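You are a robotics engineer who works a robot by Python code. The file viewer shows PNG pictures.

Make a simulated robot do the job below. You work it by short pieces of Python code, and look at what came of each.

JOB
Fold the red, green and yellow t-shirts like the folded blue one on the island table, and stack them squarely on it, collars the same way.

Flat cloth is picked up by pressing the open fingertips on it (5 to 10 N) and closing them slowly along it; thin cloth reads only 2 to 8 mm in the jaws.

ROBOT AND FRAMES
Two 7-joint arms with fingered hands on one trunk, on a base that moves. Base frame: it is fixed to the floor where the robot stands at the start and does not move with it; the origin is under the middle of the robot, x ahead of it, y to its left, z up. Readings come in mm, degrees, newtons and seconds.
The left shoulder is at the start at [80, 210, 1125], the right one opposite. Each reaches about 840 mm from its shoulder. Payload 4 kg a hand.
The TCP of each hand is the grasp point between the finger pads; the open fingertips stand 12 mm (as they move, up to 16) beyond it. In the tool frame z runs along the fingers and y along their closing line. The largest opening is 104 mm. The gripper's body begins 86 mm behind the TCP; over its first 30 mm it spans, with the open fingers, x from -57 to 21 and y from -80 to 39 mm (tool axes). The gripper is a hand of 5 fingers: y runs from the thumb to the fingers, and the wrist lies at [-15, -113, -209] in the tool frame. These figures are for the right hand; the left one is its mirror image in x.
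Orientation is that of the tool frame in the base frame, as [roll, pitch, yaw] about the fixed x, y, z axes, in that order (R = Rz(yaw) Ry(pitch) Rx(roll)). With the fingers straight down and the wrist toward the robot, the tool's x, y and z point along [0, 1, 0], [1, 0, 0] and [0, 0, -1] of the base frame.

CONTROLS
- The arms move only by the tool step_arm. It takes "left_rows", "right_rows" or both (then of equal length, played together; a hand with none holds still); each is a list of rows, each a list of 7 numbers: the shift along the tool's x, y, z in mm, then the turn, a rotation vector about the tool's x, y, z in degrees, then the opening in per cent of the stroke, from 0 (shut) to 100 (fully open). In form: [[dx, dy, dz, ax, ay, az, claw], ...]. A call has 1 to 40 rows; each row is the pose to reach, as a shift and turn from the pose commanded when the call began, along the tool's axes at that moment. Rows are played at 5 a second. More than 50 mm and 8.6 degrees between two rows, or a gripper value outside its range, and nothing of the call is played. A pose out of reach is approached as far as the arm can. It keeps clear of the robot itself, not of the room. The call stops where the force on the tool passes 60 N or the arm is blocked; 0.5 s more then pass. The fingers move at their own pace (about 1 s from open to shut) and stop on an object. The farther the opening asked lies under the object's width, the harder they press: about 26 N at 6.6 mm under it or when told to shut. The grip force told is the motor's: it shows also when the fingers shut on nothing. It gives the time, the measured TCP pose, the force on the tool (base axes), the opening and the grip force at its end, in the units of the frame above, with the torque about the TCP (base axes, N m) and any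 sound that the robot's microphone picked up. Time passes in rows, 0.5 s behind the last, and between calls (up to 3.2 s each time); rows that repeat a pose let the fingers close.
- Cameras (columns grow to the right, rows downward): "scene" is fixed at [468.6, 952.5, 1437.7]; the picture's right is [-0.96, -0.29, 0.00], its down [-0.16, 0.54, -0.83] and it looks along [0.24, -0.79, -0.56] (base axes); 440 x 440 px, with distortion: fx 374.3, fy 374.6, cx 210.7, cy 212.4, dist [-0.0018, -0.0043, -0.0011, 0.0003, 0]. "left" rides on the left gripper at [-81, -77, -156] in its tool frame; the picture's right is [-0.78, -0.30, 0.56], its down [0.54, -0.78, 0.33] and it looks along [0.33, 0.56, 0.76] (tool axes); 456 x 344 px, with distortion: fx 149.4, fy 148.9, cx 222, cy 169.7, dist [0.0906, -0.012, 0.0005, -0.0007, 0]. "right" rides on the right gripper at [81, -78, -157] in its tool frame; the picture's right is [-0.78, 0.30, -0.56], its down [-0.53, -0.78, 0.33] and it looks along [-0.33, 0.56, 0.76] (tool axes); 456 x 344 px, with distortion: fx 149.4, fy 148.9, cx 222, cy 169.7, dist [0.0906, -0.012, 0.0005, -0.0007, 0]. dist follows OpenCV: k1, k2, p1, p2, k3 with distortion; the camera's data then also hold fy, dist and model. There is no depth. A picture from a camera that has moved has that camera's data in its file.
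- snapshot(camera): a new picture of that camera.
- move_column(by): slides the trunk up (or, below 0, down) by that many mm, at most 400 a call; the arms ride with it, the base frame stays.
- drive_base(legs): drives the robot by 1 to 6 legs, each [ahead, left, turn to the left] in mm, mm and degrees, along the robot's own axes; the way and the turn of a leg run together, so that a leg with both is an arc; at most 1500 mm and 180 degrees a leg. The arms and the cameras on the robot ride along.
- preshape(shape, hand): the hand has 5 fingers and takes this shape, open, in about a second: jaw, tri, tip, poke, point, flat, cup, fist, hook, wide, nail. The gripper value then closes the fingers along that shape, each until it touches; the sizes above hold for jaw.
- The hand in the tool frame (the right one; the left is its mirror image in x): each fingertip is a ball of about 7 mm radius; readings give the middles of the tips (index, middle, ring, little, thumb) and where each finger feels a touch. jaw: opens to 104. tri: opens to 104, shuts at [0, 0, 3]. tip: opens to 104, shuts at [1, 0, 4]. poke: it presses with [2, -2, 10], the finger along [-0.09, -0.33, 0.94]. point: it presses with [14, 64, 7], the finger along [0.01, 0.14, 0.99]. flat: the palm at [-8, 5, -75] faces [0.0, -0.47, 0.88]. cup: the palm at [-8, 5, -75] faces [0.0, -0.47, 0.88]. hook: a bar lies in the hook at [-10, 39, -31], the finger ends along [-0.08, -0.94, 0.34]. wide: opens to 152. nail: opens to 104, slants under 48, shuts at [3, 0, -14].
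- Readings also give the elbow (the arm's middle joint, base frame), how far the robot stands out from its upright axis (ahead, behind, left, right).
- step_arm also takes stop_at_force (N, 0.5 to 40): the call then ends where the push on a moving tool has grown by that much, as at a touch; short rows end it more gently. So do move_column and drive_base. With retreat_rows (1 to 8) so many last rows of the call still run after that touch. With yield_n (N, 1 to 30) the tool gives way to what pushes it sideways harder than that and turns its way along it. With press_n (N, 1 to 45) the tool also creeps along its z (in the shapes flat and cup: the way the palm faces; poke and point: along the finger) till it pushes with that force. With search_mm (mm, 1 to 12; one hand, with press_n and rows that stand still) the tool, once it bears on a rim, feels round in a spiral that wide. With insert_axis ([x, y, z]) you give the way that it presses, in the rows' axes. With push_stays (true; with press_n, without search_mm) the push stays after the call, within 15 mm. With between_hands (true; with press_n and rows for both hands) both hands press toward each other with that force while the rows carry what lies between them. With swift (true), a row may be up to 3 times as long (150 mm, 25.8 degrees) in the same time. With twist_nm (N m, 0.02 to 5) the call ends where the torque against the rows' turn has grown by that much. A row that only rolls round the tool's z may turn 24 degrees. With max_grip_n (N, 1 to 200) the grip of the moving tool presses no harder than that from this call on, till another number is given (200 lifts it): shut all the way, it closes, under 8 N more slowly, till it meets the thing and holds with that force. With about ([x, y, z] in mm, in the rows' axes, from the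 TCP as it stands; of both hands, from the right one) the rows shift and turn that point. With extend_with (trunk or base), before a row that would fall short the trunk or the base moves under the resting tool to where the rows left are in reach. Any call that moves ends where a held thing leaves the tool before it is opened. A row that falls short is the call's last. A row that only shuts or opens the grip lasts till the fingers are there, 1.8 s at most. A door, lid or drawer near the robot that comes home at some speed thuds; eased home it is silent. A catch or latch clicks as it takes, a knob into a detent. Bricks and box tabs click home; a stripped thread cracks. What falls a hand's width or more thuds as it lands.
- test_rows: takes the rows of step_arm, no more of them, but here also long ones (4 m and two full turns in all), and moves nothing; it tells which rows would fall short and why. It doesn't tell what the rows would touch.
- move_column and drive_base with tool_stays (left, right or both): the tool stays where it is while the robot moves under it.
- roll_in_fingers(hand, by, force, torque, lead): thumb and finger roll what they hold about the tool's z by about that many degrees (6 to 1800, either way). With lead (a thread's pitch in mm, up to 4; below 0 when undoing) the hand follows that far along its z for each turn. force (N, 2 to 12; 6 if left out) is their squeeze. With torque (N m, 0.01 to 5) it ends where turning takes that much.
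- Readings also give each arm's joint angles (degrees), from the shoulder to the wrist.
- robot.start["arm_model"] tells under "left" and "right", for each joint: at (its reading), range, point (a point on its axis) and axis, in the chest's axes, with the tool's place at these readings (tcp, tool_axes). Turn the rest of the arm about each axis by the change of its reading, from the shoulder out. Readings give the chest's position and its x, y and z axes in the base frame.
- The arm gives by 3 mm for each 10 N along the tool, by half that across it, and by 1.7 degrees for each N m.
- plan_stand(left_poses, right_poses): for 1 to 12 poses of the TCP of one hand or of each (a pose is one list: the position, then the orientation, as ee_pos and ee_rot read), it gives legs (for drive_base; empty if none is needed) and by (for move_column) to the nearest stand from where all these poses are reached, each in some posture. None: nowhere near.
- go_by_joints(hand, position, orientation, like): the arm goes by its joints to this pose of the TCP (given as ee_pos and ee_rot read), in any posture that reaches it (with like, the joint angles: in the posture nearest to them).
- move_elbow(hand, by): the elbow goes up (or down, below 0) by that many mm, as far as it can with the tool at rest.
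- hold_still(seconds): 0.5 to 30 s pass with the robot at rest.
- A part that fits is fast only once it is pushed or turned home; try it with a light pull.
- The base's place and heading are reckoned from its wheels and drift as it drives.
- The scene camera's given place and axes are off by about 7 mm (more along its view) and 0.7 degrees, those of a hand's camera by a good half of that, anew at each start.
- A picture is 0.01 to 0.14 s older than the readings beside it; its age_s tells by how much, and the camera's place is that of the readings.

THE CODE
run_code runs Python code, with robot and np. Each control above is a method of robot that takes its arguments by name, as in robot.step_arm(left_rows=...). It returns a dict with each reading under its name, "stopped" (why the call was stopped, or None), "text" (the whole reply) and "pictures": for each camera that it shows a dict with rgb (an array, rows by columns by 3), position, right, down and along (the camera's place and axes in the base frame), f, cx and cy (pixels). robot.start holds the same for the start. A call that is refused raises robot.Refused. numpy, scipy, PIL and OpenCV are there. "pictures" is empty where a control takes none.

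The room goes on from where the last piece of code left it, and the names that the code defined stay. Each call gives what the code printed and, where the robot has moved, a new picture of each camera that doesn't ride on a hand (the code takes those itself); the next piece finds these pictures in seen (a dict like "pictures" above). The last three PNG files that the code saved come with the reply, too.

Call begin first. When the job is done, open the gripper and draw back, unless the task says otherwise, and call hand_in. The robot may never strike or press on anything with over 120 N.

Request:
begin()

```text
The code runs in /workdir/runs/start0.
time_s: 0.0
left_ee_pos: [341.4, 403.7, 1101.5]
left_ee_rot: [-179.9, 0.1, 90.1]
left_wrist_force: [0.7, -0.6, 0.3]
left_torque: [0.01, -0.01, 0.04]
left_opening: 103.7
left_grasp_force: 0.1
left_shape: jaw
left_fingertips: [[-6.9, 58.1, 3.2], [10.9, 58.6, 4.3], [28.4, 59.9, -0.6], [43.4, 56.4, -19.9], [0.1, -59.5, 1.6]]
left_joint angles: [84.5, 79.6, -29.3, 109.1, 85.9, -115.3, 13.9]
left_elbow: [97.3, 501.7, 1051.9]
right_ee_pos: [465.3, -41.3, 1122.8]
right_ee_rot: [-179.8, 0.1, 90.0]
right_wrist_force: [-0.1, 0.7, -0.2]
right_torque: [-0.04, 0.01, -0.01]
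right_opening: 103.6
right_grasp_force: 0.1
right_shape: jaw
right_fingertips: [[5.5, 57.5, 3.2], [-10.7, 59.5, 4.1], [-28.2, 59.3, -0.2], [-42.5, 57.0, -19.2], [-0.1, -59.4, 2.3]]
right_joint angles: [-56.9, 83.8, 31.1, 95.7, -65.6, -115.3, -18.4]
right_elbow: [233.8, 44.2, 1075.5]
trunk travel left (down, up): [-500.0, 340.0]
robot x, y, heading: [-0.1, 2.1, 0.2]
stands out: [542.0, 270.0, 565.0, 297.0]
chest position: [2.6, 2.1, 1124.9]
chest axes: [[1.0, 0.0, -0.0019], [0.0, 1.0, -0.0019], [0.0019, 0.0019, 1.0]]
at 0 s; pictures: scene
```

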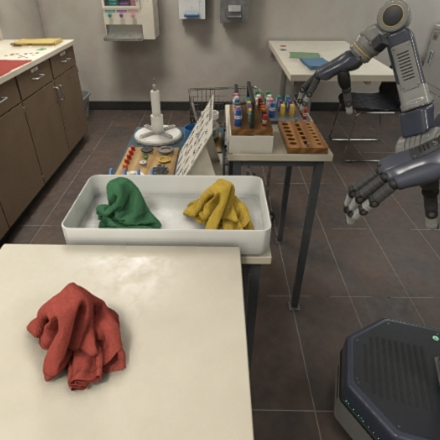

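```python
from PIL import Image
import cv2, json
print({k:(v if k not in('pictures',) else list(v.keys())) for k,v in robot.start.items()})
def save(p,name,s=2):
    im=Image.fromarray(p['rgb']); im=im.resize((im.width*s,im.height*s),Image.LANCZOS); im.save(name)
for c in ['scene','left','right']:
    r=robot.snapshot(camera=c); p=r['pictures'][c]; save(p,c+'.png')
    print({k:v for k,v in p.items() if k!='rgb'})
```

```text
{'stopped': None, 'text': 'time_s: 0.0\nleft_ee_pos: [341.4, 403.7, 1101.5]\nleft_ee_rot: [-179.9, 0.1, 90.1]\nleft_wrist_force: [0.7, -0.6, 0.3]\nleft_torque: [0.01, -0.01, 0.04]\nleft_opening: 103.7\nleft_grasp_force: 0.1\nleft_shape: jaw\nleft_fingertips: [[-6.9, 58.1, 3.2], [10.9, 58.6, 4.3], [28.4, 59.9, -0.6], [43.4, 56.4, -19.9], [0.1, -59.5, 1.6]]\nleft_joint angles: [84.5, 79.6, -29.3, 109.1, 85.9, -115.3, 13.9]\nleft_elbow: [97.3, 501.7, 1051.9]\nright_ee_pos: [465.3, -41.3, 1122.8]\nright_ee_rot: [-179.8, 0.1, 90.0]\nright_wrist_force: [-0.1, 0.7, -0.2]\nright_torque: [-0.04, 0.01, -0.01]\nright_opening: 103.6\nright_grasp_force: 0.1\nright_shape: jaw\nright_fingertips: [[5.5, 57.5, 3.2], [-10.7, 59.5, 4.1], [-28.2, 59.3, -0.2], [-42.5, 57.0, -19.2], [-0.1, -59.4, 2.3]]\nright_joint angles: [-56.9, 83.8, 31.1, 95.7, -65.6, -115.3, -18.4]\nright_elbow: [233.8, 44.2, 1075.5]\ntrunk travel left (down, up): [-500.0, 340.0]\nrobot x, y, heading: [-0.1, 2.1, 0.2]\nstands out: [542.0, 270.0, 565.0, 297.0]\nchest position: [2.6, 2.1, 1124.9]\nchest axes: [[1.0, 0.0, -0.0019], [0.0, 1.0, -0.0019], [0.0019, 0.0019, 1.0]]', 'time_s': 0.0, 'left_ee_pos': [341.4, 403.7, 1101.5], 'left_ee_rot': [-179.9, 0.1, 90.1], 'left_wrist_force': [0.7, -0.6, 0.3], 'left_torque': [0.01, -0.01, 0.04], 'left_opening': 103.7, 'left_grasp_force': 0.1, 'left_shape': 'jaw',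 'left_fingertips': [[-6.9, 58.1, 3.2], [10.9, 58.6, 4.3], [28.4, 59.9, -0.6], [43.4, 56.4, -19.9], [0.1, -59.5, 1.6]], 'left_joint angles': [84.5, 79.6, -29.3, 109.1, 85.9, -115.3, 13.9], 'left_elbow': [97.3, 501.7, 1051.9], 'right_ee_pos': [465.3, -41.3, 1122.8], 'right_ee_rot': [-179.8, 0.1, 90.0], 'right_wrist_force': [-0.1, 0.7, -0.2], 'right_torque': [-0.04, 0.01, -0.01], 'right_opening': 103.6, 'right_grasp_force': 0.1, 'right_shape': 'jaw', 'right_fingertips': [[5.5, 57.5, 3.2], [-10.7, 59.5, 4.1], [-28.2, 59.3, -0.2], [-42.5, 57.0, -19.2], [-0.1, -59.4, 2.3]], 'right_joint angles': [-56.9, 83.8, 31.1, 95.7, -65.6, -115.3, -18.4], 'right_elbow': [233.8, 44.2, 1075.5], 'trunk travel left (down, up)': [-500.0, 340.0], 'robot x, y, heading': [-0.1, 2.1, 0.2], 'stands out': [542.0, 270.0, 565.0, 297.0], 'chest position': [2.6, 2.1, 1124.9], 'chest axes': [[1.0, 0.0, -0.0019], [0.0, 1.0, -0.0019], [0.0019, 0.0019, 1.0]], 'pictures': ['scene', 'right', 'left'], 'arm_model': {'left': {'at': [84.53, 79.64, -29.3, 109.15, 85.94, -115.28, 13.9], 'range': [[-107.0, 107.0], [-66.0, 124.0], [-147.0, 147.0], [2.0, 147.0], [-164.0, 164.0], [-115.0, 115.0], [-172.0, 172.0]], 'point': [[77.7, 207.8, 70.6], [77.9, 207.9, 0.6], [86.3, 296.1, -15.4], [96.1, 499.6, -69.9], [133.4, 459.3, 11.3], [223.6, 414.6, 188.8], [265.8, 414.7, 133.0]], 'axis': [[-0.0019, -0.0019, 1.0], [0.9954, -0.0953, 0.0017], [-0.0941, -0.9796, 0.1778], [0.8606, -0.1698, -0.4801], [-0.4419, 0.2194, -0.8698], [-0.1915, -0.9704, -0.1474], [-0.6038, -0.002, 0.7972]], 'slides': [False, False, False, False, False, False, False], 'tcp': [337.6, 400.1, -20.2], 'tool_axes': [[0.0001, 1.0, 0.0025], [1.0, -0.0001, 0.0024], [0.0024, 0.0025, -1.0]]}, 'right': {'at': [-56.88, 83.84, 31.1, 95.66, -65.62, -115.31, -18.44],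 'range': [[-107.0, 107.0], [-66.0, 124.0], [-147.0, 147.0], [2.0, 147.0], [-164.0, 164.0], [-115.0, 115.0], [-172.0, 172.0]], 'point': [[77.7, -212.2, 69.9], [77.9, -212.1, -0.1], [126.8, -137.1, -9.6], [231.3, 41.9, -48.6], [260.3, -1.9, 34.2], [347.1, -60.7, 209.2], [389.4, -60.5, 153.4]], 'axis': [[0.0019, 0.0019, -1.0], [0.8375, -0.5464, 0.0006], [0.5435, 0.8329, -0.1047], [0.6878, -0.5133, -0.5132], [0.4252, -0.2881, 0.858], [-0.2519, -0.9482, -0.1936], [0.6041, 0.0022, -0.7969]], 'slides': [False, False, False, False, False, False, False], 'tcp': [461.1, -45.1, 0.4], 'tool_axes': [[-0.0001, 1.0, 0.0027], [1.0, 0.0001, 0.0028], [0.0028, 0.0027, -1.0]]}}}
{'position': array([ 468.6,  952.5, 1437.7]), 'right': array([-0.9569, -0.2905,  0.    ]), 'down': array([-0.1626,  0.5354, -0.8288]), 'along': array([ 0.2408, -0.7931, -0.5596]), 'f': 374.3, 'cx': 210.7, 'cy': 212.4, 'fy': 374.6, 'dist': array([-0.0018, -0.0043, -0.0011,  0.0003,  0.    ]), 'model': 'radial', 'age_s': 0.097}
{'position': array([ 264.9,  323.9, 1257.4]), 'right': array([-0.2969, -0.7766, -0.5557]), 'down': array([-0.7773,  0.5346, -0.3319]), 'along': array([ 0.5548,  0.3333, -0.7623]), 'f': 149.4, 'cx': 222.0, 'cy': 169.7, 'fy': 148.9, 'dist': array([ 0.0906, -0.012 ,  0.0005, -0.0007,  0.    ]), 'model': 'radial', 'age_s': 0.042}
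{'position': array([ 388.2,   40.1, 1280.1]), 'right': array([ 0.296 , -0.7761,  0.5568]), 'down': array([-0.7775, -0.5345, -0.3314]), 'along': array([ 0.5548, -0.3348, -0.7616]), 'f': 149.4, 'cx': 222.0, 'cy': 169.7, 'fy': 148.9, 'dist': array([ 0.0906, -0.012 ,  0.0005, -0.0007,  0.    ]), 'model': 'radial', 'age_s': 0.032}
at 0 s; pictures: scene.png, left.png, right.png
```

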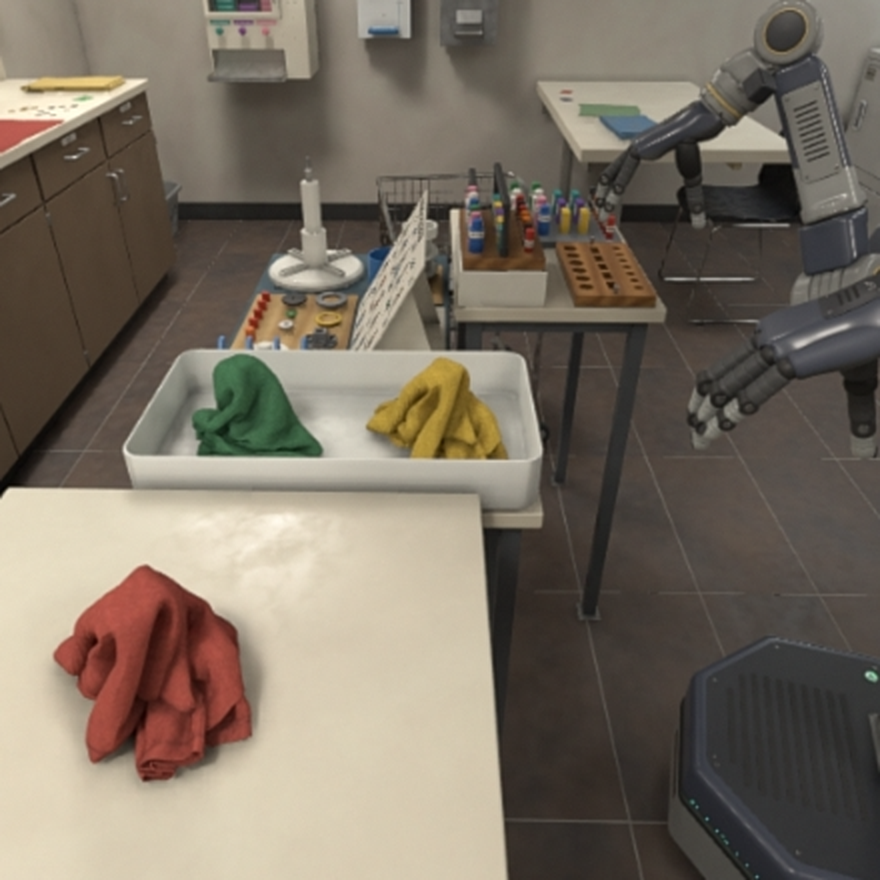

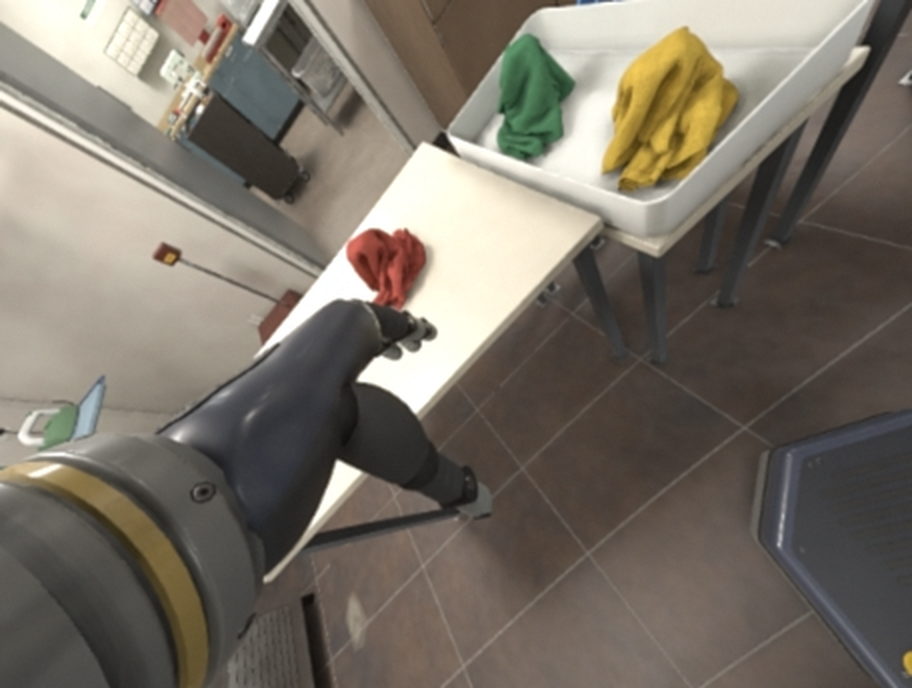

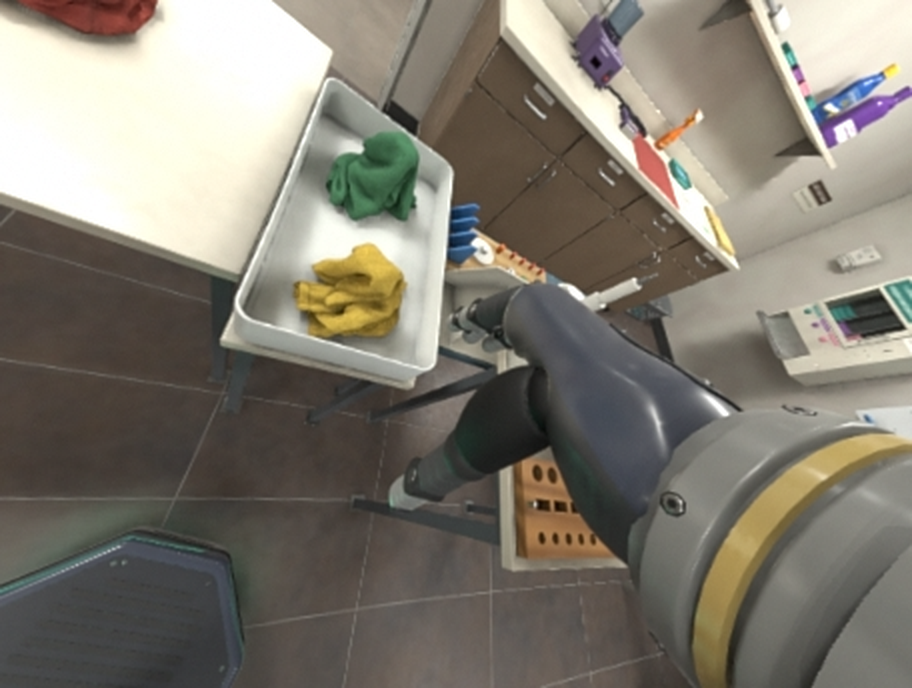

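```python
from scipy.spatial.transform import Rotation as Rot
def KD(p): return np.array([[p['f'],0,p['cx']],[0,p.get('fy',p['f']),p['cy']],[0,0,1.]]), np.array(p.get('dist',np.zeros(5)),float)
def RC(p): return np.array([p['right'],p['down'],p['along']],float)
def ray(p,u,v):
    K,D=KD(p)
    n=cv2.undistortPointsIter(np.array([[[u,v]]],float),K,D,None,None,(cv2.TERM_CRITERIA_COUNT|cv2.TERM_CRITERIA_EPS,100,1e-9))[0,0]
    d=RC(p).T@np.array([n[0],n[1],1.]); return np.array(p['position'],float),d/np.linalg.norm(d)
def onz(p,u,v,z):
    o,d=ray(p,u,v); return o+d*(z-o[2])/d[2]
def proj(p,P):
    P=np.atleast_2d(np.array(P,float)); K,D=KD(p)
    c=(P-np.array(p['position']))@RC(p).T
    z=np.where(c[:,2]>1e-3,c[:,2],np.nan)
    x=c[:,0]/z;y=c[:,1]/z;r2=x*x+y*y
    r2m=np.where(r2<5.0,r2,np.nan)
    k=1+D[0]*r2m+D[1]*r2m**2
    xd=x*k+2*D[2]*x*y+D[3]*(r2+2*x*x); yd=y*k+D[2]*(r2+2*y*y)+2*D[3]*x*y
    return np.stack([K[0,0]*xd+K[0,2],K[1,1]*yd+K[1,2]],1)
def tri(obs):
    A=np.zeros((3,3));b=np.zeros(3);rs=[]
    for p,u,v in obs:
        o,d=ray(p,u,v);M=np.eye(3)-np.outer(d,d);A+=M;b+=M@o;rs.append((o,M))
    X=np.linalg.solve(A,b); return X,[round(float(np.linalg.norm(M@(X-o))),1) for o,M in rs]
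def snap(c): return robot.snapshot(camera=c)['pictures'][c]
S0=snap('scene');L0=snap('left');R0=snap('right')
print(tri([(S0,239.5,247),(L0,302,111),(R0,120,138)]))
print(tri([(S0,4,244),(L0,211,71),(R0,166,25)]))
```

```text
(array([625.29816368, 176.32155213, 787.43184952]), [4.7, 8.9, 6.4])
(array([1241.32715219,  356.68067075,  794.6194242 ]), [3.2, 9.0, 6.5])
at 0 s; pictures: none, as the robot has not moved
```

```python
ST={}
def upd(r):
    for k,v in r.items():
        if k not in('pictures',): ST[k]=v
    return r
upd(robot.start)
def Rm(rpy): return Rot.from_euler('xyz',rpy,degrees=True).as_matrix()
def rpy(R): return Rot.from_matrix(R).as_euler('xyz',degrees=True)
def pose(h): return np.array(ST[h+'_ee_pos'],float),Rm(ST[h+'_ee_rot'])
GR={'left':100,'right':100}
def mkrows(h,wps,n=None,step=40,astep=7.5):
    # wps: list of (pos,R,grip)
    p0,R0=pose(h);rows=[];pp,Rp,gp=p0,R0,GR[h]
    for i,(p,R,g) in enumerate(wps):
        p=pp if p is None else np.array(p,float);R=Rp if R is None else R;g=gp if g is None else g
        rv=Rot.from_matrix(Rp.T@R).as_rotvec()
        k=max(1,int(np.ceil(np.linalg.norm(p-pp)/step)),int(np.ceil(np.degrees(np.linalg.norm(rv))/astep))) if n is None else n[i]
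        for j in range(1,k+1):
            t=j/k;q=pp+(p-pp)*t;Q=Rp@Rot.from_rotvec(rv*t).as_matrix()
            rows.append([*(R0.T@(q-p0)),*np.degrees(Rot.from_matrix(R0.T@Q).as_rotvec()),gp+(g-gp)*t])
        pp,Rp,gp=p,R,g
    return [[float(x) for x in r] for r in rows]
def brief(r,hs=('left','right')):
    s='t=%s stopped=%s'%(r.get('time_s'),r.get('stopped'))
    for h in hs:
        s+='\n  %s pos %s rot %s F %s open %s grip %s'%(h,r.get(h+'_ee_pos'),r.get(h+'_ee_rot'),r.get(h+'_wrist_force'),r.get(h+'_opening'),r.get(h+'_grasp_force'))
    print(s)
    std=('time_s','left_','right_','trunk travel','robot x','stands out','chest')
    for l in r['text'].split('\n'):
        if not l.startswith(std) : print('  >',l)
def ortho(p,z,x0,x1,y0,y1,res=1.5,T=None):
    # picture: up = +x, left = +y
    xs=np.arange(x1,x0,-res);ys=np.arange(y1,y0,-res)
    X,Y=np.meshgrid(xs,ys,indexing='ij');P=np.stack([X.ravel(),Y.ravel(),np.full(X.size,z)],1)
    if T is not None: P=T(P)
    uv=proj(p,P).reshape(X.shape+(2,)).astype(np.float32);uv[np.isnan(uv)]=-10
    return cv2.remap(p['rgb'],uv[...,0],uv[...,1],cv2.INTER_CUBIC)
def grid(im,x0,x1,y0,y1,res,st=100):
    im=np.ascontiguousarray(im).copy();ov=im.copy()
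    for x in np.arange(np.ceil(x0/st)*st,x1,st):
        r=int((x1-x)/res);cv2.line(ov,(0,r),(im.shape[1],r),(0,0,0),1)
    for y in np.arange(np.ceil(y0/st)*st,y1,st):
        c=int((y1-y)/res);cv2.line(ov,(c,0),(c,im.shape[0]),(0,0,0),1)
    im=cv2.addWeighted(im,.75,ov,.25,0)
    for x in np.arange(np.ceil(x0/st)*st,x1,st):
        r=int((x1-x)/res);cv2.putText(im,'%d'%x,(2,r-2),0,.4,(255,0,255),1)
    for y in np.arange(np.ceil(y0/st)*st,y1,st):
        c=int((y1-y)/res);cv2.putText(im,'%d'%y,(c+2,12),0,.4,(255,0,255),1)
    return im
b=(0,1600,-600,1600)
Image.fromarray(np.hstack([grid(ortho(p,790,*b,res=3),*b,3,200) for p in (S0,L0)])).save('o.png')
p,R=pose('left')
Rn=Rot.from_euler('z',60,degrees=True).as_matrix()@R
rows=mkrows('left',[(p+[50,100,200],Rn,None)])
print(robot.test_rows(left_rows=rows)['text'])
```

```text
left hand would fall short: row 5, 6, 7, 8 (row 5: the arm would meet the robot's body; short by 27.0 mm and 7.0 degrees; the last pose is in reach with the trunk moved by 50.0 mm; with extend_with the robot looks for a place from which the rows are in reach)
left fingertips at the last pose, as now bent (base frame): [[425.0, 550.0, 1300.0], [410.0, 559.0, 1299.0], [396.0, 569.0, 1303.0], [382.0, 574.0, 1322.0], [361.0, 452.0, 1301.0]]
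at 0 s; pictures: scene, o.png
```

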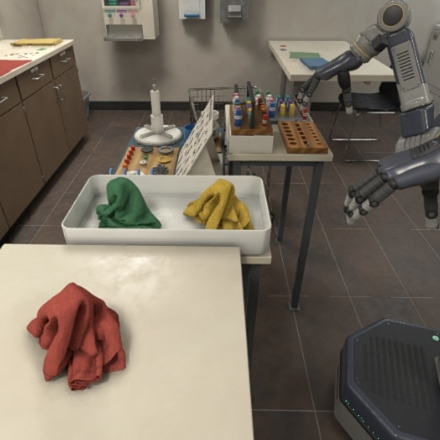

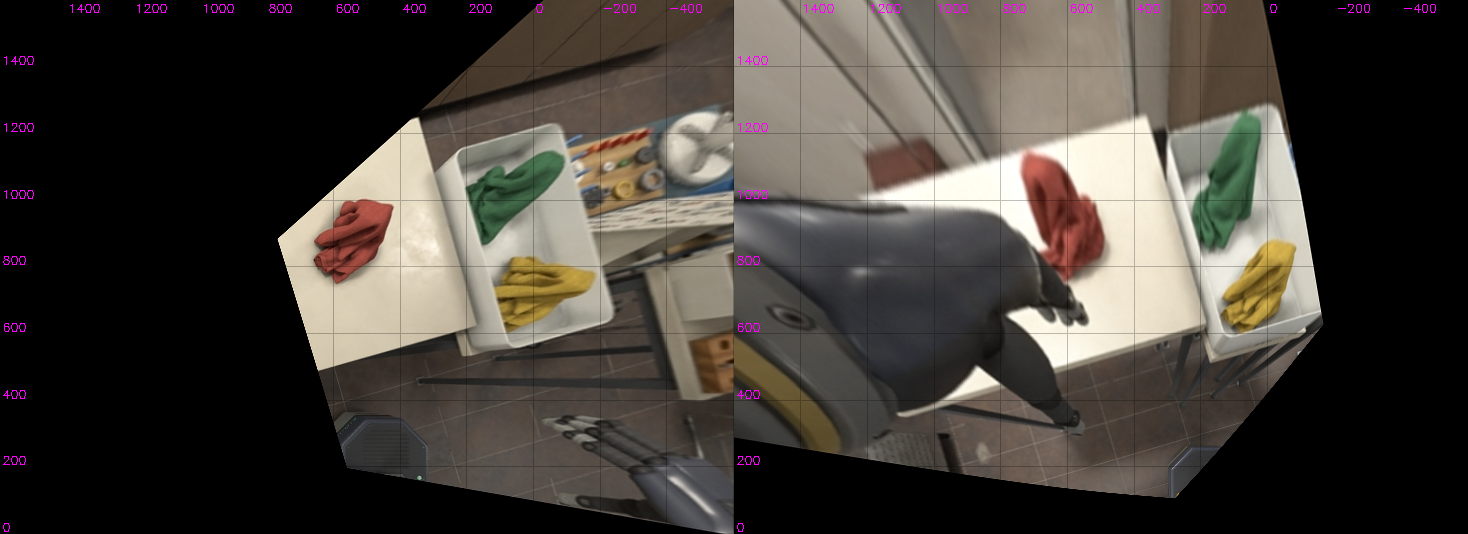

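```python
r=upd(robot.move_column(by=200));brief(r)
p,R=pose('left')
Rn=Rot.from_euler('z',60,degrees=True).as_matrix()@R
rows=mkrows('left',[(p+[50,150,0],Rn,None)])
t=robot.test_rows(left_rows=rows)['text'];print(t)
if 'fall short' not in t:
    r=upd(robot.step_arm(left_rows=rows));brief(r)
L1=snap('left');save(L1,'left.png')
R1=snap('right');save(R1,'right.png')
```

```text
t=3.1 stopped=None
  left pos [341.7, 405.4, 1301.1] rot [-179.8, 0.1, 90.1] F [0.3, 0.3, 0.4] open 103.7 grip 0.0
  right pos [465.2, -40.4, 1322.2] rot [-179.8, 0.1, 90.0] F [0.1, 0.7, 1.0] open 103.6 grip 0.0
every row is in reach
left fingertips at the last pose, as now bent (base frame): [[425.0, 600.0, 1300.0], [411.0, 610.0, 1299.0], [397.0, 619.0, 1303.0], [382.0, 624.0, 1322.0], [361.0, 502.0, 1301.0]]
t=5.9 stopped=None
  left pos [391.7, 552.8, 1303.1] rot [179.8, 0.2, 150.0] F [0.5, -0.5, -0.2] open 103.7 grip 0.1
  right pos [465.1, -40.8, 1322.7] rot [-179.8, 0.1, 90.0] F [-0.3, -0.1, 0.8] open 103.6 grip 0.1
  > left joints allow a turn about the tool's z of: [120.0, -20.0]
at 6 s; pictures: scene, left.png, right.png
```

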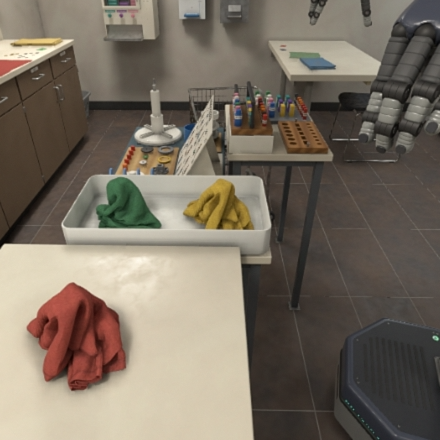

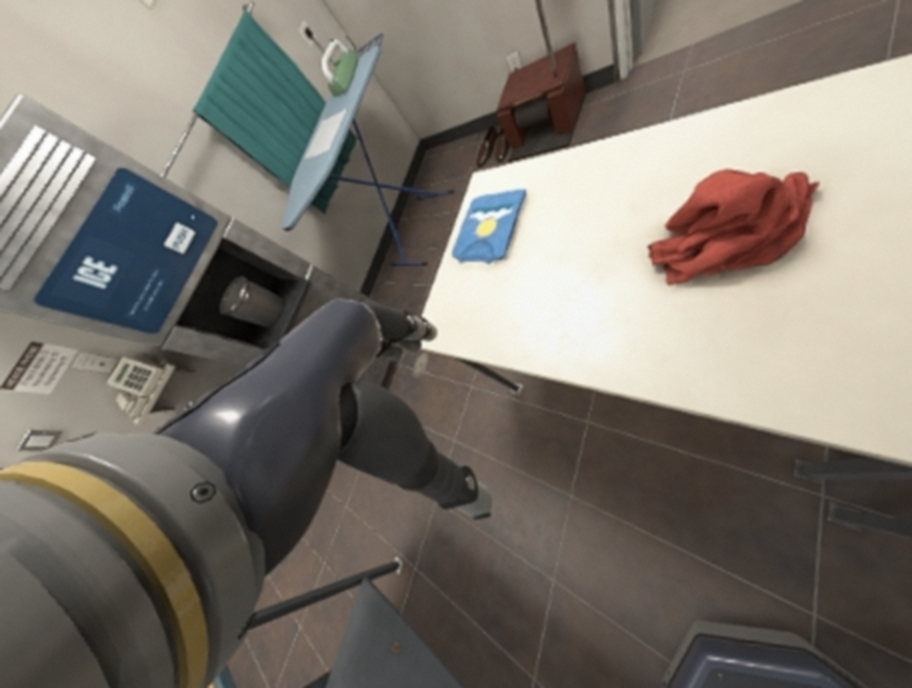

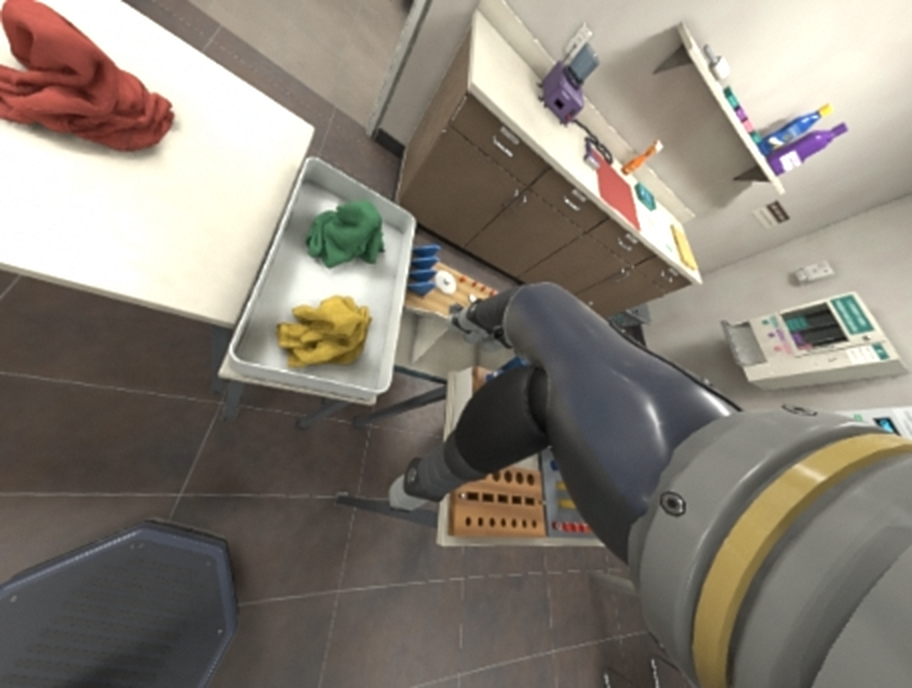

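```python
TH=np.radians(16.6);TO=np.array([625,176,0.])
def T2B(P):
    P=np.array(P,float);c,s=np.cos(TH),np.sin(TH);M=np.array([[c,-s,0],[s,c,0],[0,0,1]]);return P@M.T+TO
def B2T(P):
    P=np.array(P,float);c,s=np.cos(TH),np.sin(TH);M=np.array([[c,-s,0],[s,c,0],[0,0,1]]);return (P-TO)@M
b=(-900,900,-600,1900)
Image.fromarray(grid(ortho(L1,790,*b,res=2,T=T2B),*b,2,200)).save('o.png')
Image.fromarray(grid(ortho(L1,0,*b,res=2,T=T2B),*b,2,200)).save('o2.png')
Image.fromarray(grid(ortho(R1,790,*b,res=2,T=T2B),*b,2,200)).save('o3.png')
print(B2T([0,0,0]),B2T(S0['position']))
```

```text
[-649.2327617     9.89045652    0.        ] [  71.95536664  788.81913973 1437.7       ]
at 6 s; pictures: o.png, o2.png, o3.png
```

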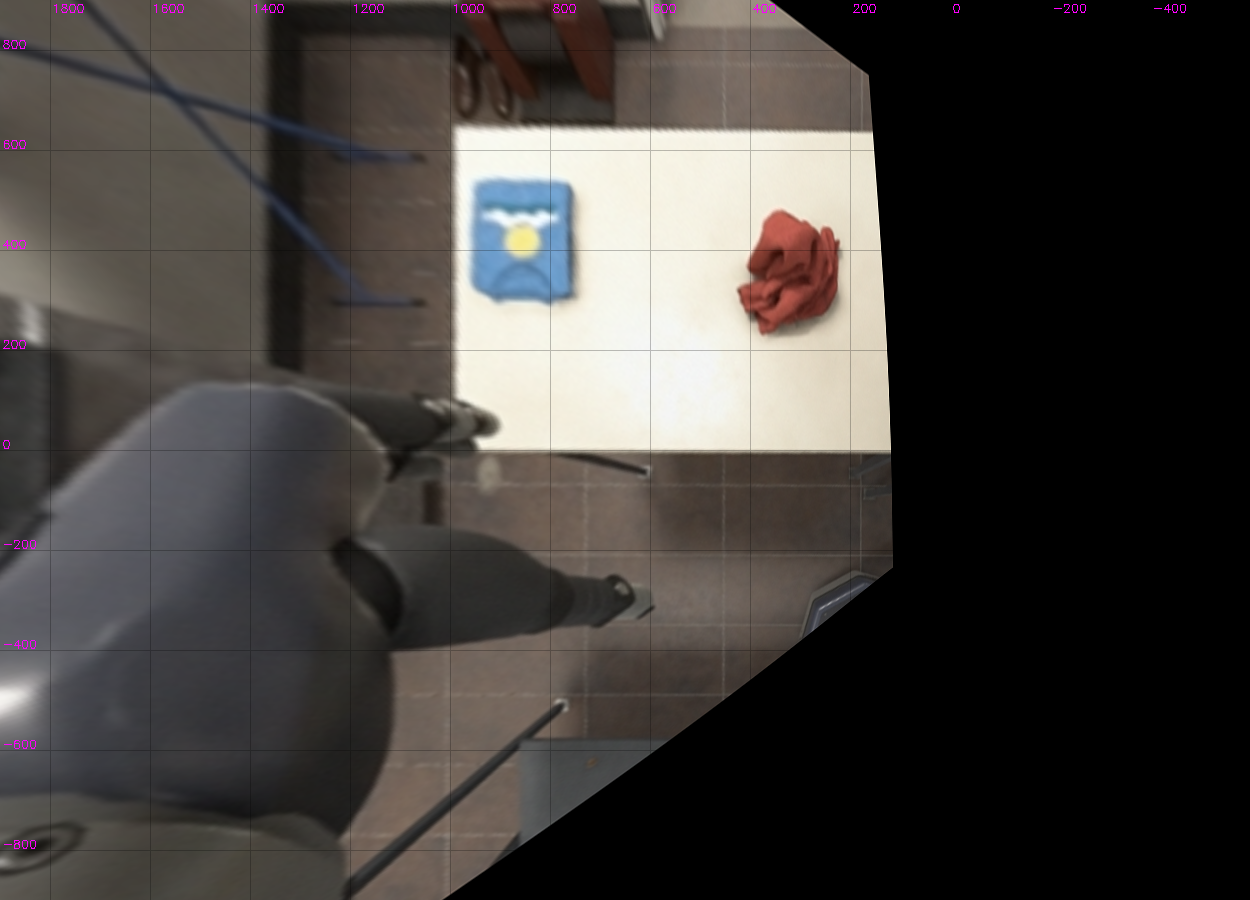

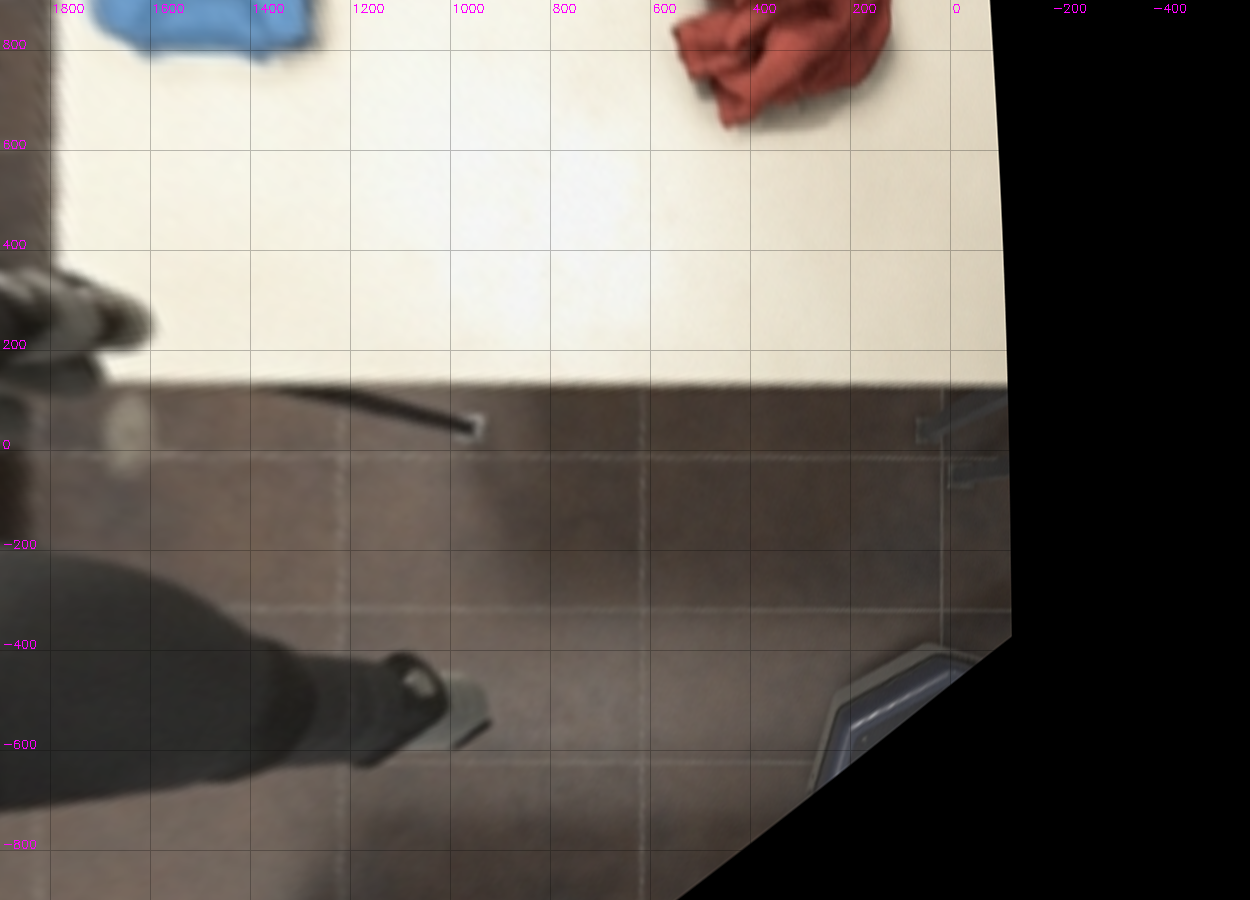

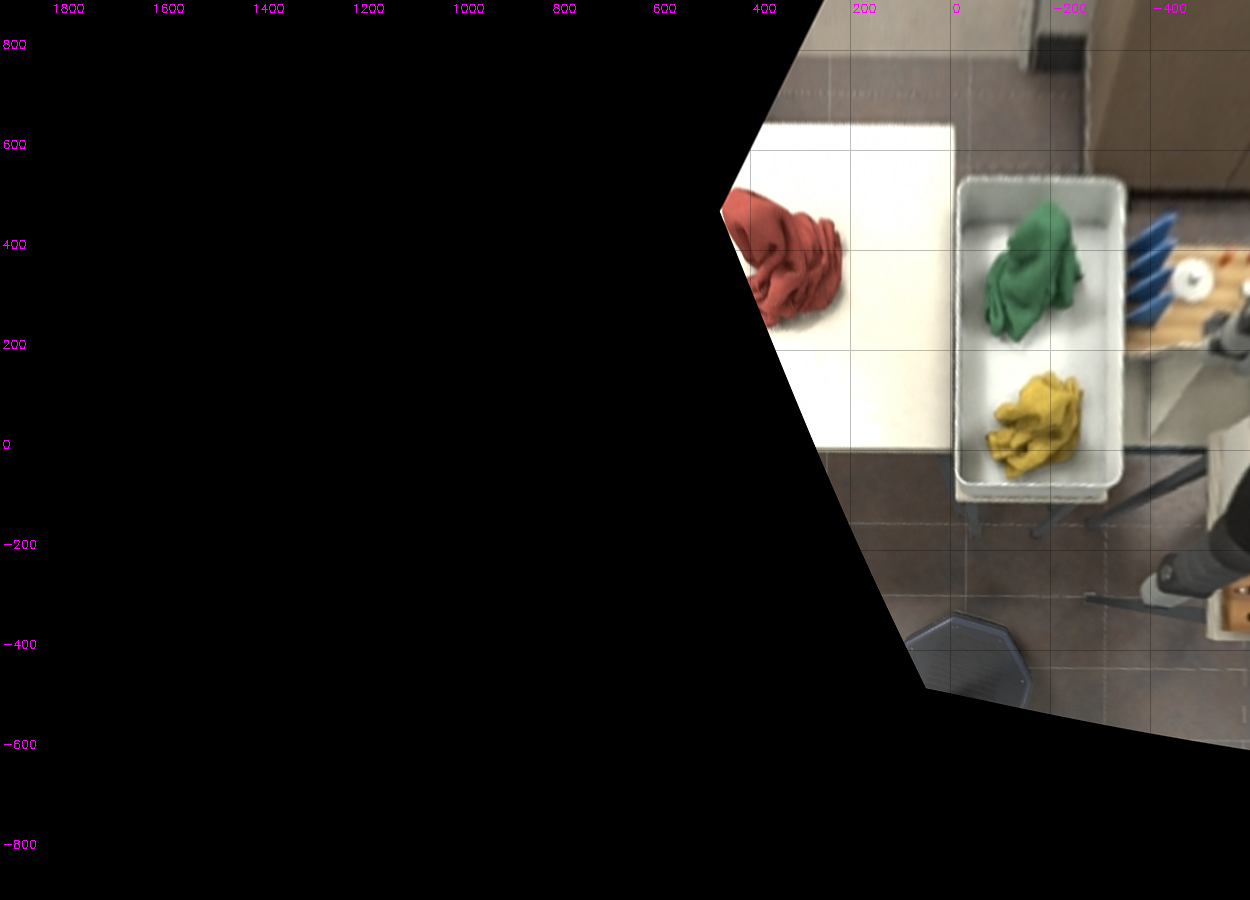

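```python
print(B2T(onz(L1,199,283,0)))
p,R=pose('left')
Rn=Rot.from_euler('z',10,degrees=True).as_matrix()@R
rows=mkrows('left',[(p+[-200,100,0],Rn,None)])
t=robot.test_rows(left_rows=rows)['text'];print(t)
if 'fall short' not in t:
    r=upd(robot.step_arm(left_rows=rows));brief(r)
L2=snap('left');save(L2,'left.png')
```

```text
[-976.07341249 1312.06275558    0.        ]
every row is in reach
left fingertips at the last pose, as now bent (base frame): [[216.0, 705.0, 1300.0], [201.0, 712.0, 1299.0], [185.0, 719.0, 1303.0], [170.0, 721.0, 1322.0], [171.0, 598.0, 1301.0]]
t=7.6 stopped=None
  left pos [189.4, 653.5, 1302.1] rot [-179.9, 0.5, 160.0] F [0.0, -0.4, 0.1] open 103.7 grip 0.1
  right pos [465.3, -41.7, 1323.9] rot [-179.8, 0.1, 90.0] F [-0.3, -0.2, -0.3] open 103.6 grip 0.0
  > left joints allow a turn about the tool's z of: [70.0, 0.0]
at 8 s; pictures: scene, left.png
```

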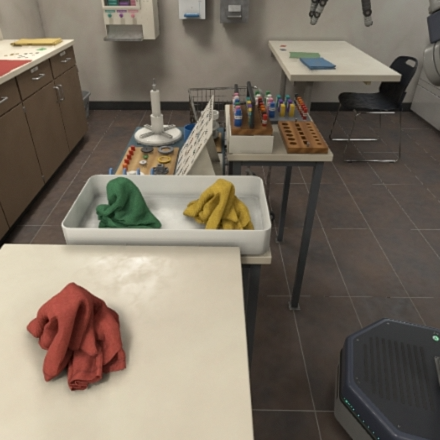

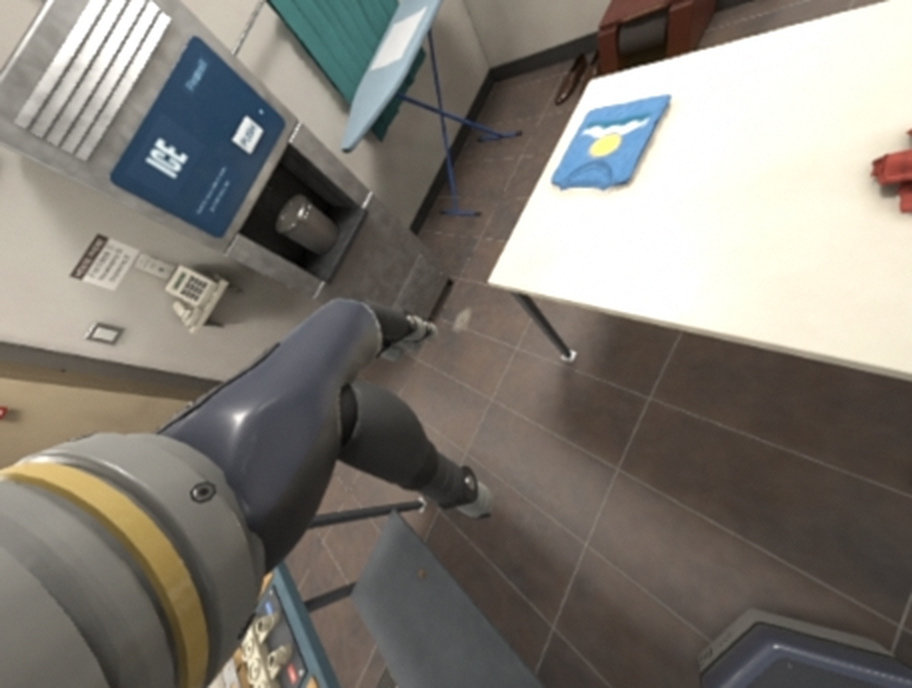

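```python
X,e=tri([(L1,365/2,578/2),(L2,394/2,510/2)]);print(B2T(X),e)
X,e=tri([(L1,395/2,647/2),(L2,422/2,573/2)]);print(B2T(X),e)
X,e=tri([(L1,487/2,228/2),(L2,604/2,146/2)]);print(B2T(X),e)
X,e=tri([(L1,474/2,171/2),(L2,592/2,79/2)]);print(B2T(X),e)
print(B2T(onz(L2,540/2,688/2,X[2])))
```

```text
[-984.52757522 1317.9512826   209.91943902] [2.7, 2.7]
[-1033.95946742  1036.73893984   257.85364794] [1.7, 1.7]
[411.59642759 846.79941849 791.71805259] [0.6, 0.6]
[651.13012452 985.9674104  784.77274016] [2.8, 2.8]
[-656.10295606  526.33702508  784.77274016]
at 8 s; pictures: none, as the robot has not moved
```

```python
def Rz(a): return Rot.from_euler('z',a,degrees=True).as_matrix()
RSTD=np.array([[0,1,0],[1,0,0],[0,0,-1.]]).T
def ori(yaw=0,tilt=0,side=0):
    # table frame: yaw about z; tilt>0: fingers point ahead (away from wrist); side: roll about the heading axis
    return Rz(np.degrees(TH)+yaw)@Rot.from_euler('x',side,degrees=True).as_matrix()@Rot.from_euler('y',-tilt,degrees=True).as_matrix()@RSTD
def base():
    x,y,h=ST['robot x, y, heading'];t=B2T([x,y,0]);return np.array([t[0],t[1],h-np.degrees(TH)])
def drive_to(u,v,hd=0,**kw):
    b=base();a=np.radians(b[2]);d=np.array([u-b[0],v-b[1]])
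    loc=[d[0]*np.cos(a)+d[1]*np.sin(a),-d[0]*np.sin(a)+d[1]*np.cos(a)]
    legs=[]
    if np.hypot(*loc)>2: legs.append([float(loc[0]),float(loc[1]),0])
    if abs(hd-b[2])>0.3: legs.append([0,0,float(hd-b[2])])
    if not legs: return
    r=upd(robot.drive_base(legs=legs,**kw));print('base',base().round(1),r['stopped']);return r
rows=mkrows('left',[([380,300,1302],RSTD,None)])
t=robot.test_rows(left_rows=rows)['text'];print(t)
r=upd(robot.step_arm(left_rows=rows));brief(r)
r=drive_to(-400,420,0);brief(r)
for c in ['left','right']: save(snap(c),c+'.png')
```

```text
left hand would fall short: row 1, 2, 3 (row 1: joint 1, 6 at its end (1 is at the shoulder); short by 13.0 mm and 2.0 degrees; another posture of the arm reaches the last pose; with extend_with the robot looks for a place from which the rows are in reach)
left fingertips at the last pose, as now bent (base frame): [[439.0, 293.0, 1298.0], [440.0, 310.0, 1297.0], [441.0, 327.0, 1301.0], [439.0, 342.0, 1320.0], [322.0, 299.0, 1299.0]]
t=8.3 stopped=None
  left pos [203.9, 632.2, 1301.6] rot [-179.8, 0.0, 155.7] F [0.6, 0.3, -0.4] open 103.7 grip 0.1
  right pos [466.3, -41.2, 1322.7] rot [-179.8, 0.1, 90.0] F [-0.9, 0.2, 0.3] open 103.6 grip 0.1
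  > left hand out of reach, approached as far as the arm can: row 1 (row 1: joint 1, 6 at its end (1 is at the shoulder); short by 13.0 mm and 2.0 degrees)
  > left joints allow a turn about the tool's z of: [70.0, 0.0]
base [-4.042e+02  4.101e+02 -3.000e-01] None
t=12.8 stopped=None
  left pos [136.4, 1121.0, 1301.7] rot [-179.8, 0.2, 172.1] F [-0.8, 1.1, 0.2] open 103.7 grip 0.0
  right pos [576.9, 547.2, 1323.4] rot [-179.9, 0.1, 106.2] F [0.2, -0.1, -1.1] open 103.6 grip 0.1
at 13 s; pictures: scene, left.png, right.png
```

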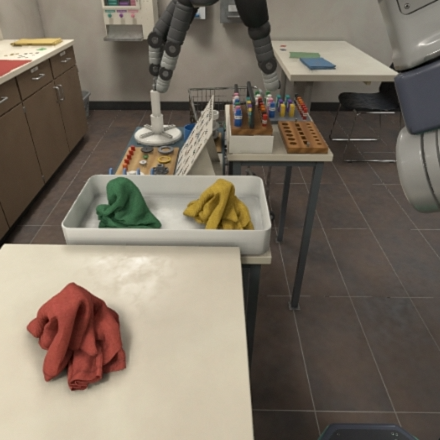

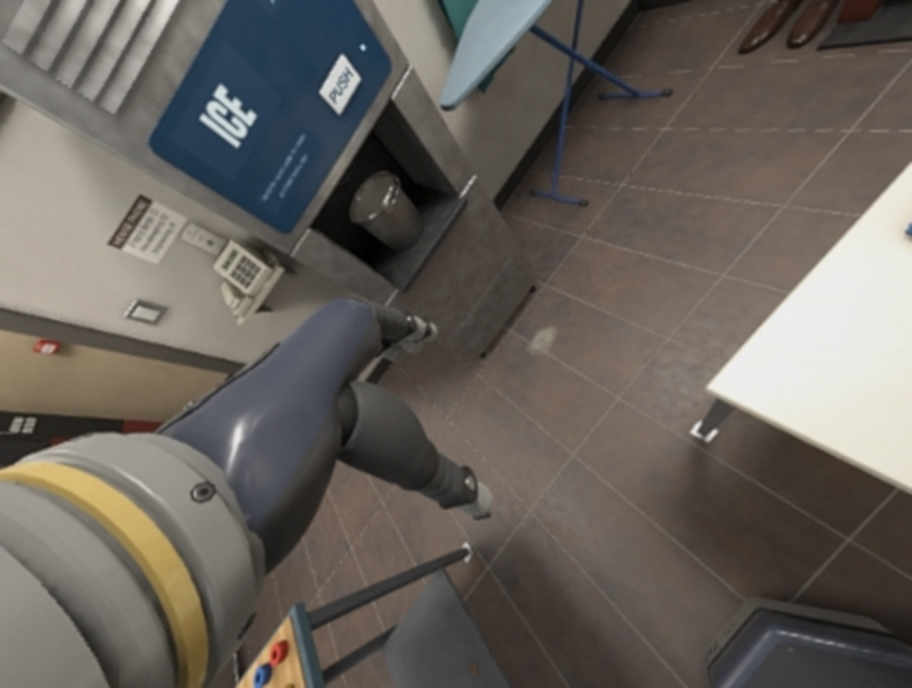

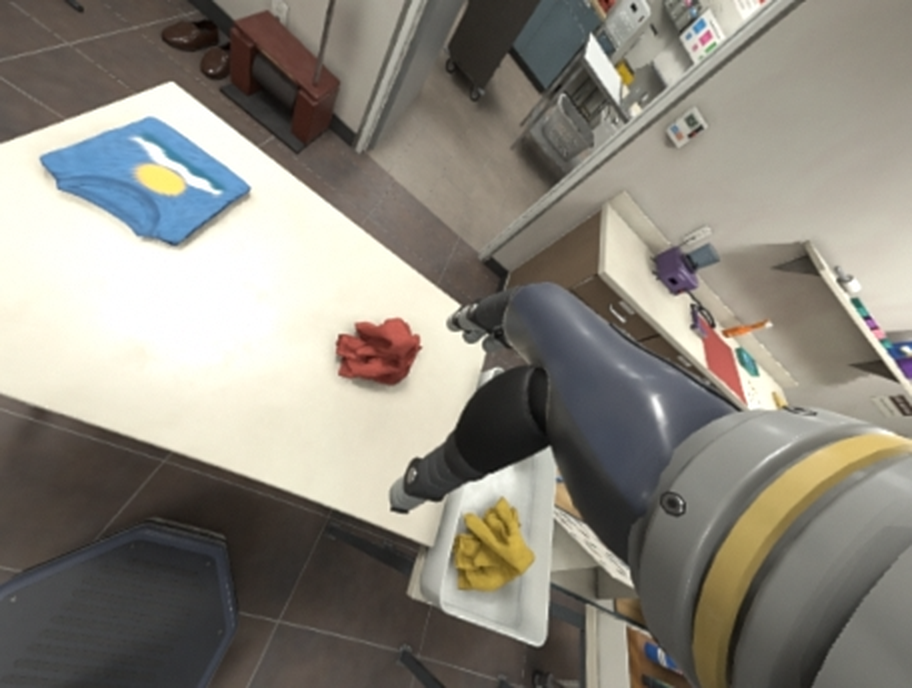

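```python
AM=robot.start['arm_model']
def fk(h,q):
    m=AM[h];R=np.eye(3);t=np.zeros(3);pts=[];axs=[]
    for i in range(7):
        a=np.array(m['axis'][i]);a=a/np.linalg.norm(a);p=np.array(m['point'][i])
        pts.append(R@p+t);axs.append(R@a)
        Ri,_=cv2.Rodrigues(a*np.radians(q[i]-m['at'][i]))
        t=R@(p-Ri@p)+t;R=R@Ri
    return R@np.array(m['tcp'])+t,R@np.array(m['tool_axes']).T,np.array(pts),np.array(axs)
def chest(): return np.array(ST['chest position']),np.array(ST['chest axes']).T
def ik(h,pc,Rc,q0,it=60,marg=2):
    rg=np.array(AM[h]['range']);lo=rg[:,0]+marg;hi=rg[:,1]-marg;q=np.clip(np.array(q0,float),lo,hi)
    for k in range(it):
        p,R,pts,axs=fk(h,q)
        e=np.r_[pc-p,200*cv2.Rodrigues(Rc@R.T)[0].ravel()]
        if np.linalg.norm(e)<1: break
        J=np.vstack([np.cross(axs,p-pts).T,200*axs.T]);act=np.ones(7,bool)
        for _ in range(3):
            Ja=J*act;dq=np.degrees(Ja.T@np.linalg.solve(Ja@Ja.T+100*np.eye(6),e))
            bad=((q<=lo)&(dq<0))|((q>=hi)&(dq>0))
            if not bad.any():break
            act&=~bad
        dq*=min(1,20/max(1e-6,np.abs(dq).max()));q=np.clip(q+dq,lo,hi)
    return q,np.linalg.norm(e)
for h in('left','right'):
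    c,C=chest();p,R,_,_=fk(h,ST[h+'_joint angles']);print(h,ST[h+'_joint angles'],(C@p+c).round(),ST[h+'_ee_pos'])
# reach map in chest frame, fingers down
rng=np.random.default_rng(0)
def reach(h,p,R):
    best=None
    sg=1 if h=='left' else -1
    for q0 in ([30*sg,40,-20*sg,80,60*sg,-60,0],AM[h]['at'],[0,20,0,60,90*sg,-40,0],[20*sg,60,-70*sg,70,130*sg,-50,0]):
        q,e=ik(h,np.array(p,float),R,q0,it=40)
        if e<2: return q
def oric(yaw=0,tilt=0,side=0): return Rz(-np.degrees(TH))@ori(yaw,tilt,side)
for dz in(-335,-535):
  for yaw in (0,-45,-90):
    print('dz',dz,'yaw',yaw)
    for x in range(800,200,-100):
        print(x,''.join('#' if reach('left',[x,y,dz],oric(yaw)) is not None else '.' for y in range(700,-400,-100)))
```

```text
left [106.5, 81.6, -32.8, 93.6, 53.3, -115.5, 24.4] [ 136. 1119. 1303.] [136.4, 1121.0, 1301.7]
right [-56.9, 85.0, 31.1, 94.9, -66.4, -115.4, -18.8] [ 575.  545. 1325.] [576.9, 547.2, 1323.4]
dz -335 yaw 0
800 ...........
700 ...######..
600 .#########.
500 .##########
400 ###########
300 ###########
dz -335 yaw -45
800 ...........
700 ....####...
600 ...#######.
500 ..#########
400 .##########
300 .##########
dz -335 yaw -90
800 ...........
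700 ...........
600 ....#####..
500 ...#######.
400 ..#########
300 .##########
dz -535 yaw 0
800 ...........
700 ...........
600 ...######..
500 ..########.
400 .#########.
300 .#########.
dz -535 yaw -45
800 ...........
700 ...........
600 ....#####..
500 ...#######.
400 ..#########
300 ..#########
dz -535 yaw -90
800 ...........
700 ...........
600 ...........
500 ....#####..
400 ...#######.
300 ..#########
at 13 s; pictures: none, as the robot has not moved
```

```python
def goj(h,pt,R,like=None):
    kw={} if like is None else {'like':[float(x) for x in like]}
    r=upd(robot.go_by_joints(hand=h,position=[float(x) for x in T2B(pt)],orientation=[float(x) for x in rpy(R)],**kw));return r
def tp(h): return B2T(ST[h+'_ee_pos'])
def st(r=None):
    if r is not None:
        std=('time_s','left_','right_','trunk travel','robot x','stands out','chest')
        ex=[l for l in r['text'].split('\n') if not l.startswith(std) and 'joints allow a turn' not in l]
        if r['stopped'] or ex: print('  stopped:',r['stopped'],ex)
    for h in('left','right'):
        print(' ',h[0],tp(h).round(1),'F',ST[h+'_wrist_force'],'open',ST[h+'_opening'],'grip',ST[h+'_grasp_force'],'q',np.round(ST[h+'_joint angles']).astype(int))
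np.set_printoptions(suppress=True,linewidth=160)
r=goj('left',[100,650,1130],ori(0,0),like=[30,50,-20,80,60,-80,0]);st(r)
r=goj('right',[100,250,1130],ori(0,0),like=[-30,50,20,80,-60,-80,0]);st(r)
L=snap('left');R_=snap('right');save(L,'left.png');save(R_,'right.png')
print(ST['stands out'],ST['chest position'])
```

```text
l [ 100.3  649.5 1129.3] F [0.0, -0.4, -0.8] open 103.7 grip 0.0 q [ 56  65 -65 110  48 -91  37]
  r [  60.5  369.6 1323.2] F [-0.2, 0.2, -0.6] open 103.6 grip 0.0 q [ -57   85   31   95  -66 -116  -19]
  l [ 100.1  650.1 1129.9] F [-0.2, 0.0, -0.1] open 103.7 grip 0.1 q [ 56  65 -65 110  48 -91  37]
  r [  99.2  249.7 1130.1] F [0.2, -0.6, 0.0] open 103.9 grip 0.0 q [-52  61  61 110 -42 -96 -35]
[582.0, 270.0, 522.0, 299.0] [121.7, 458.8, 1320.1]
at 17 s; pictures: scene, left.png, right.png
```

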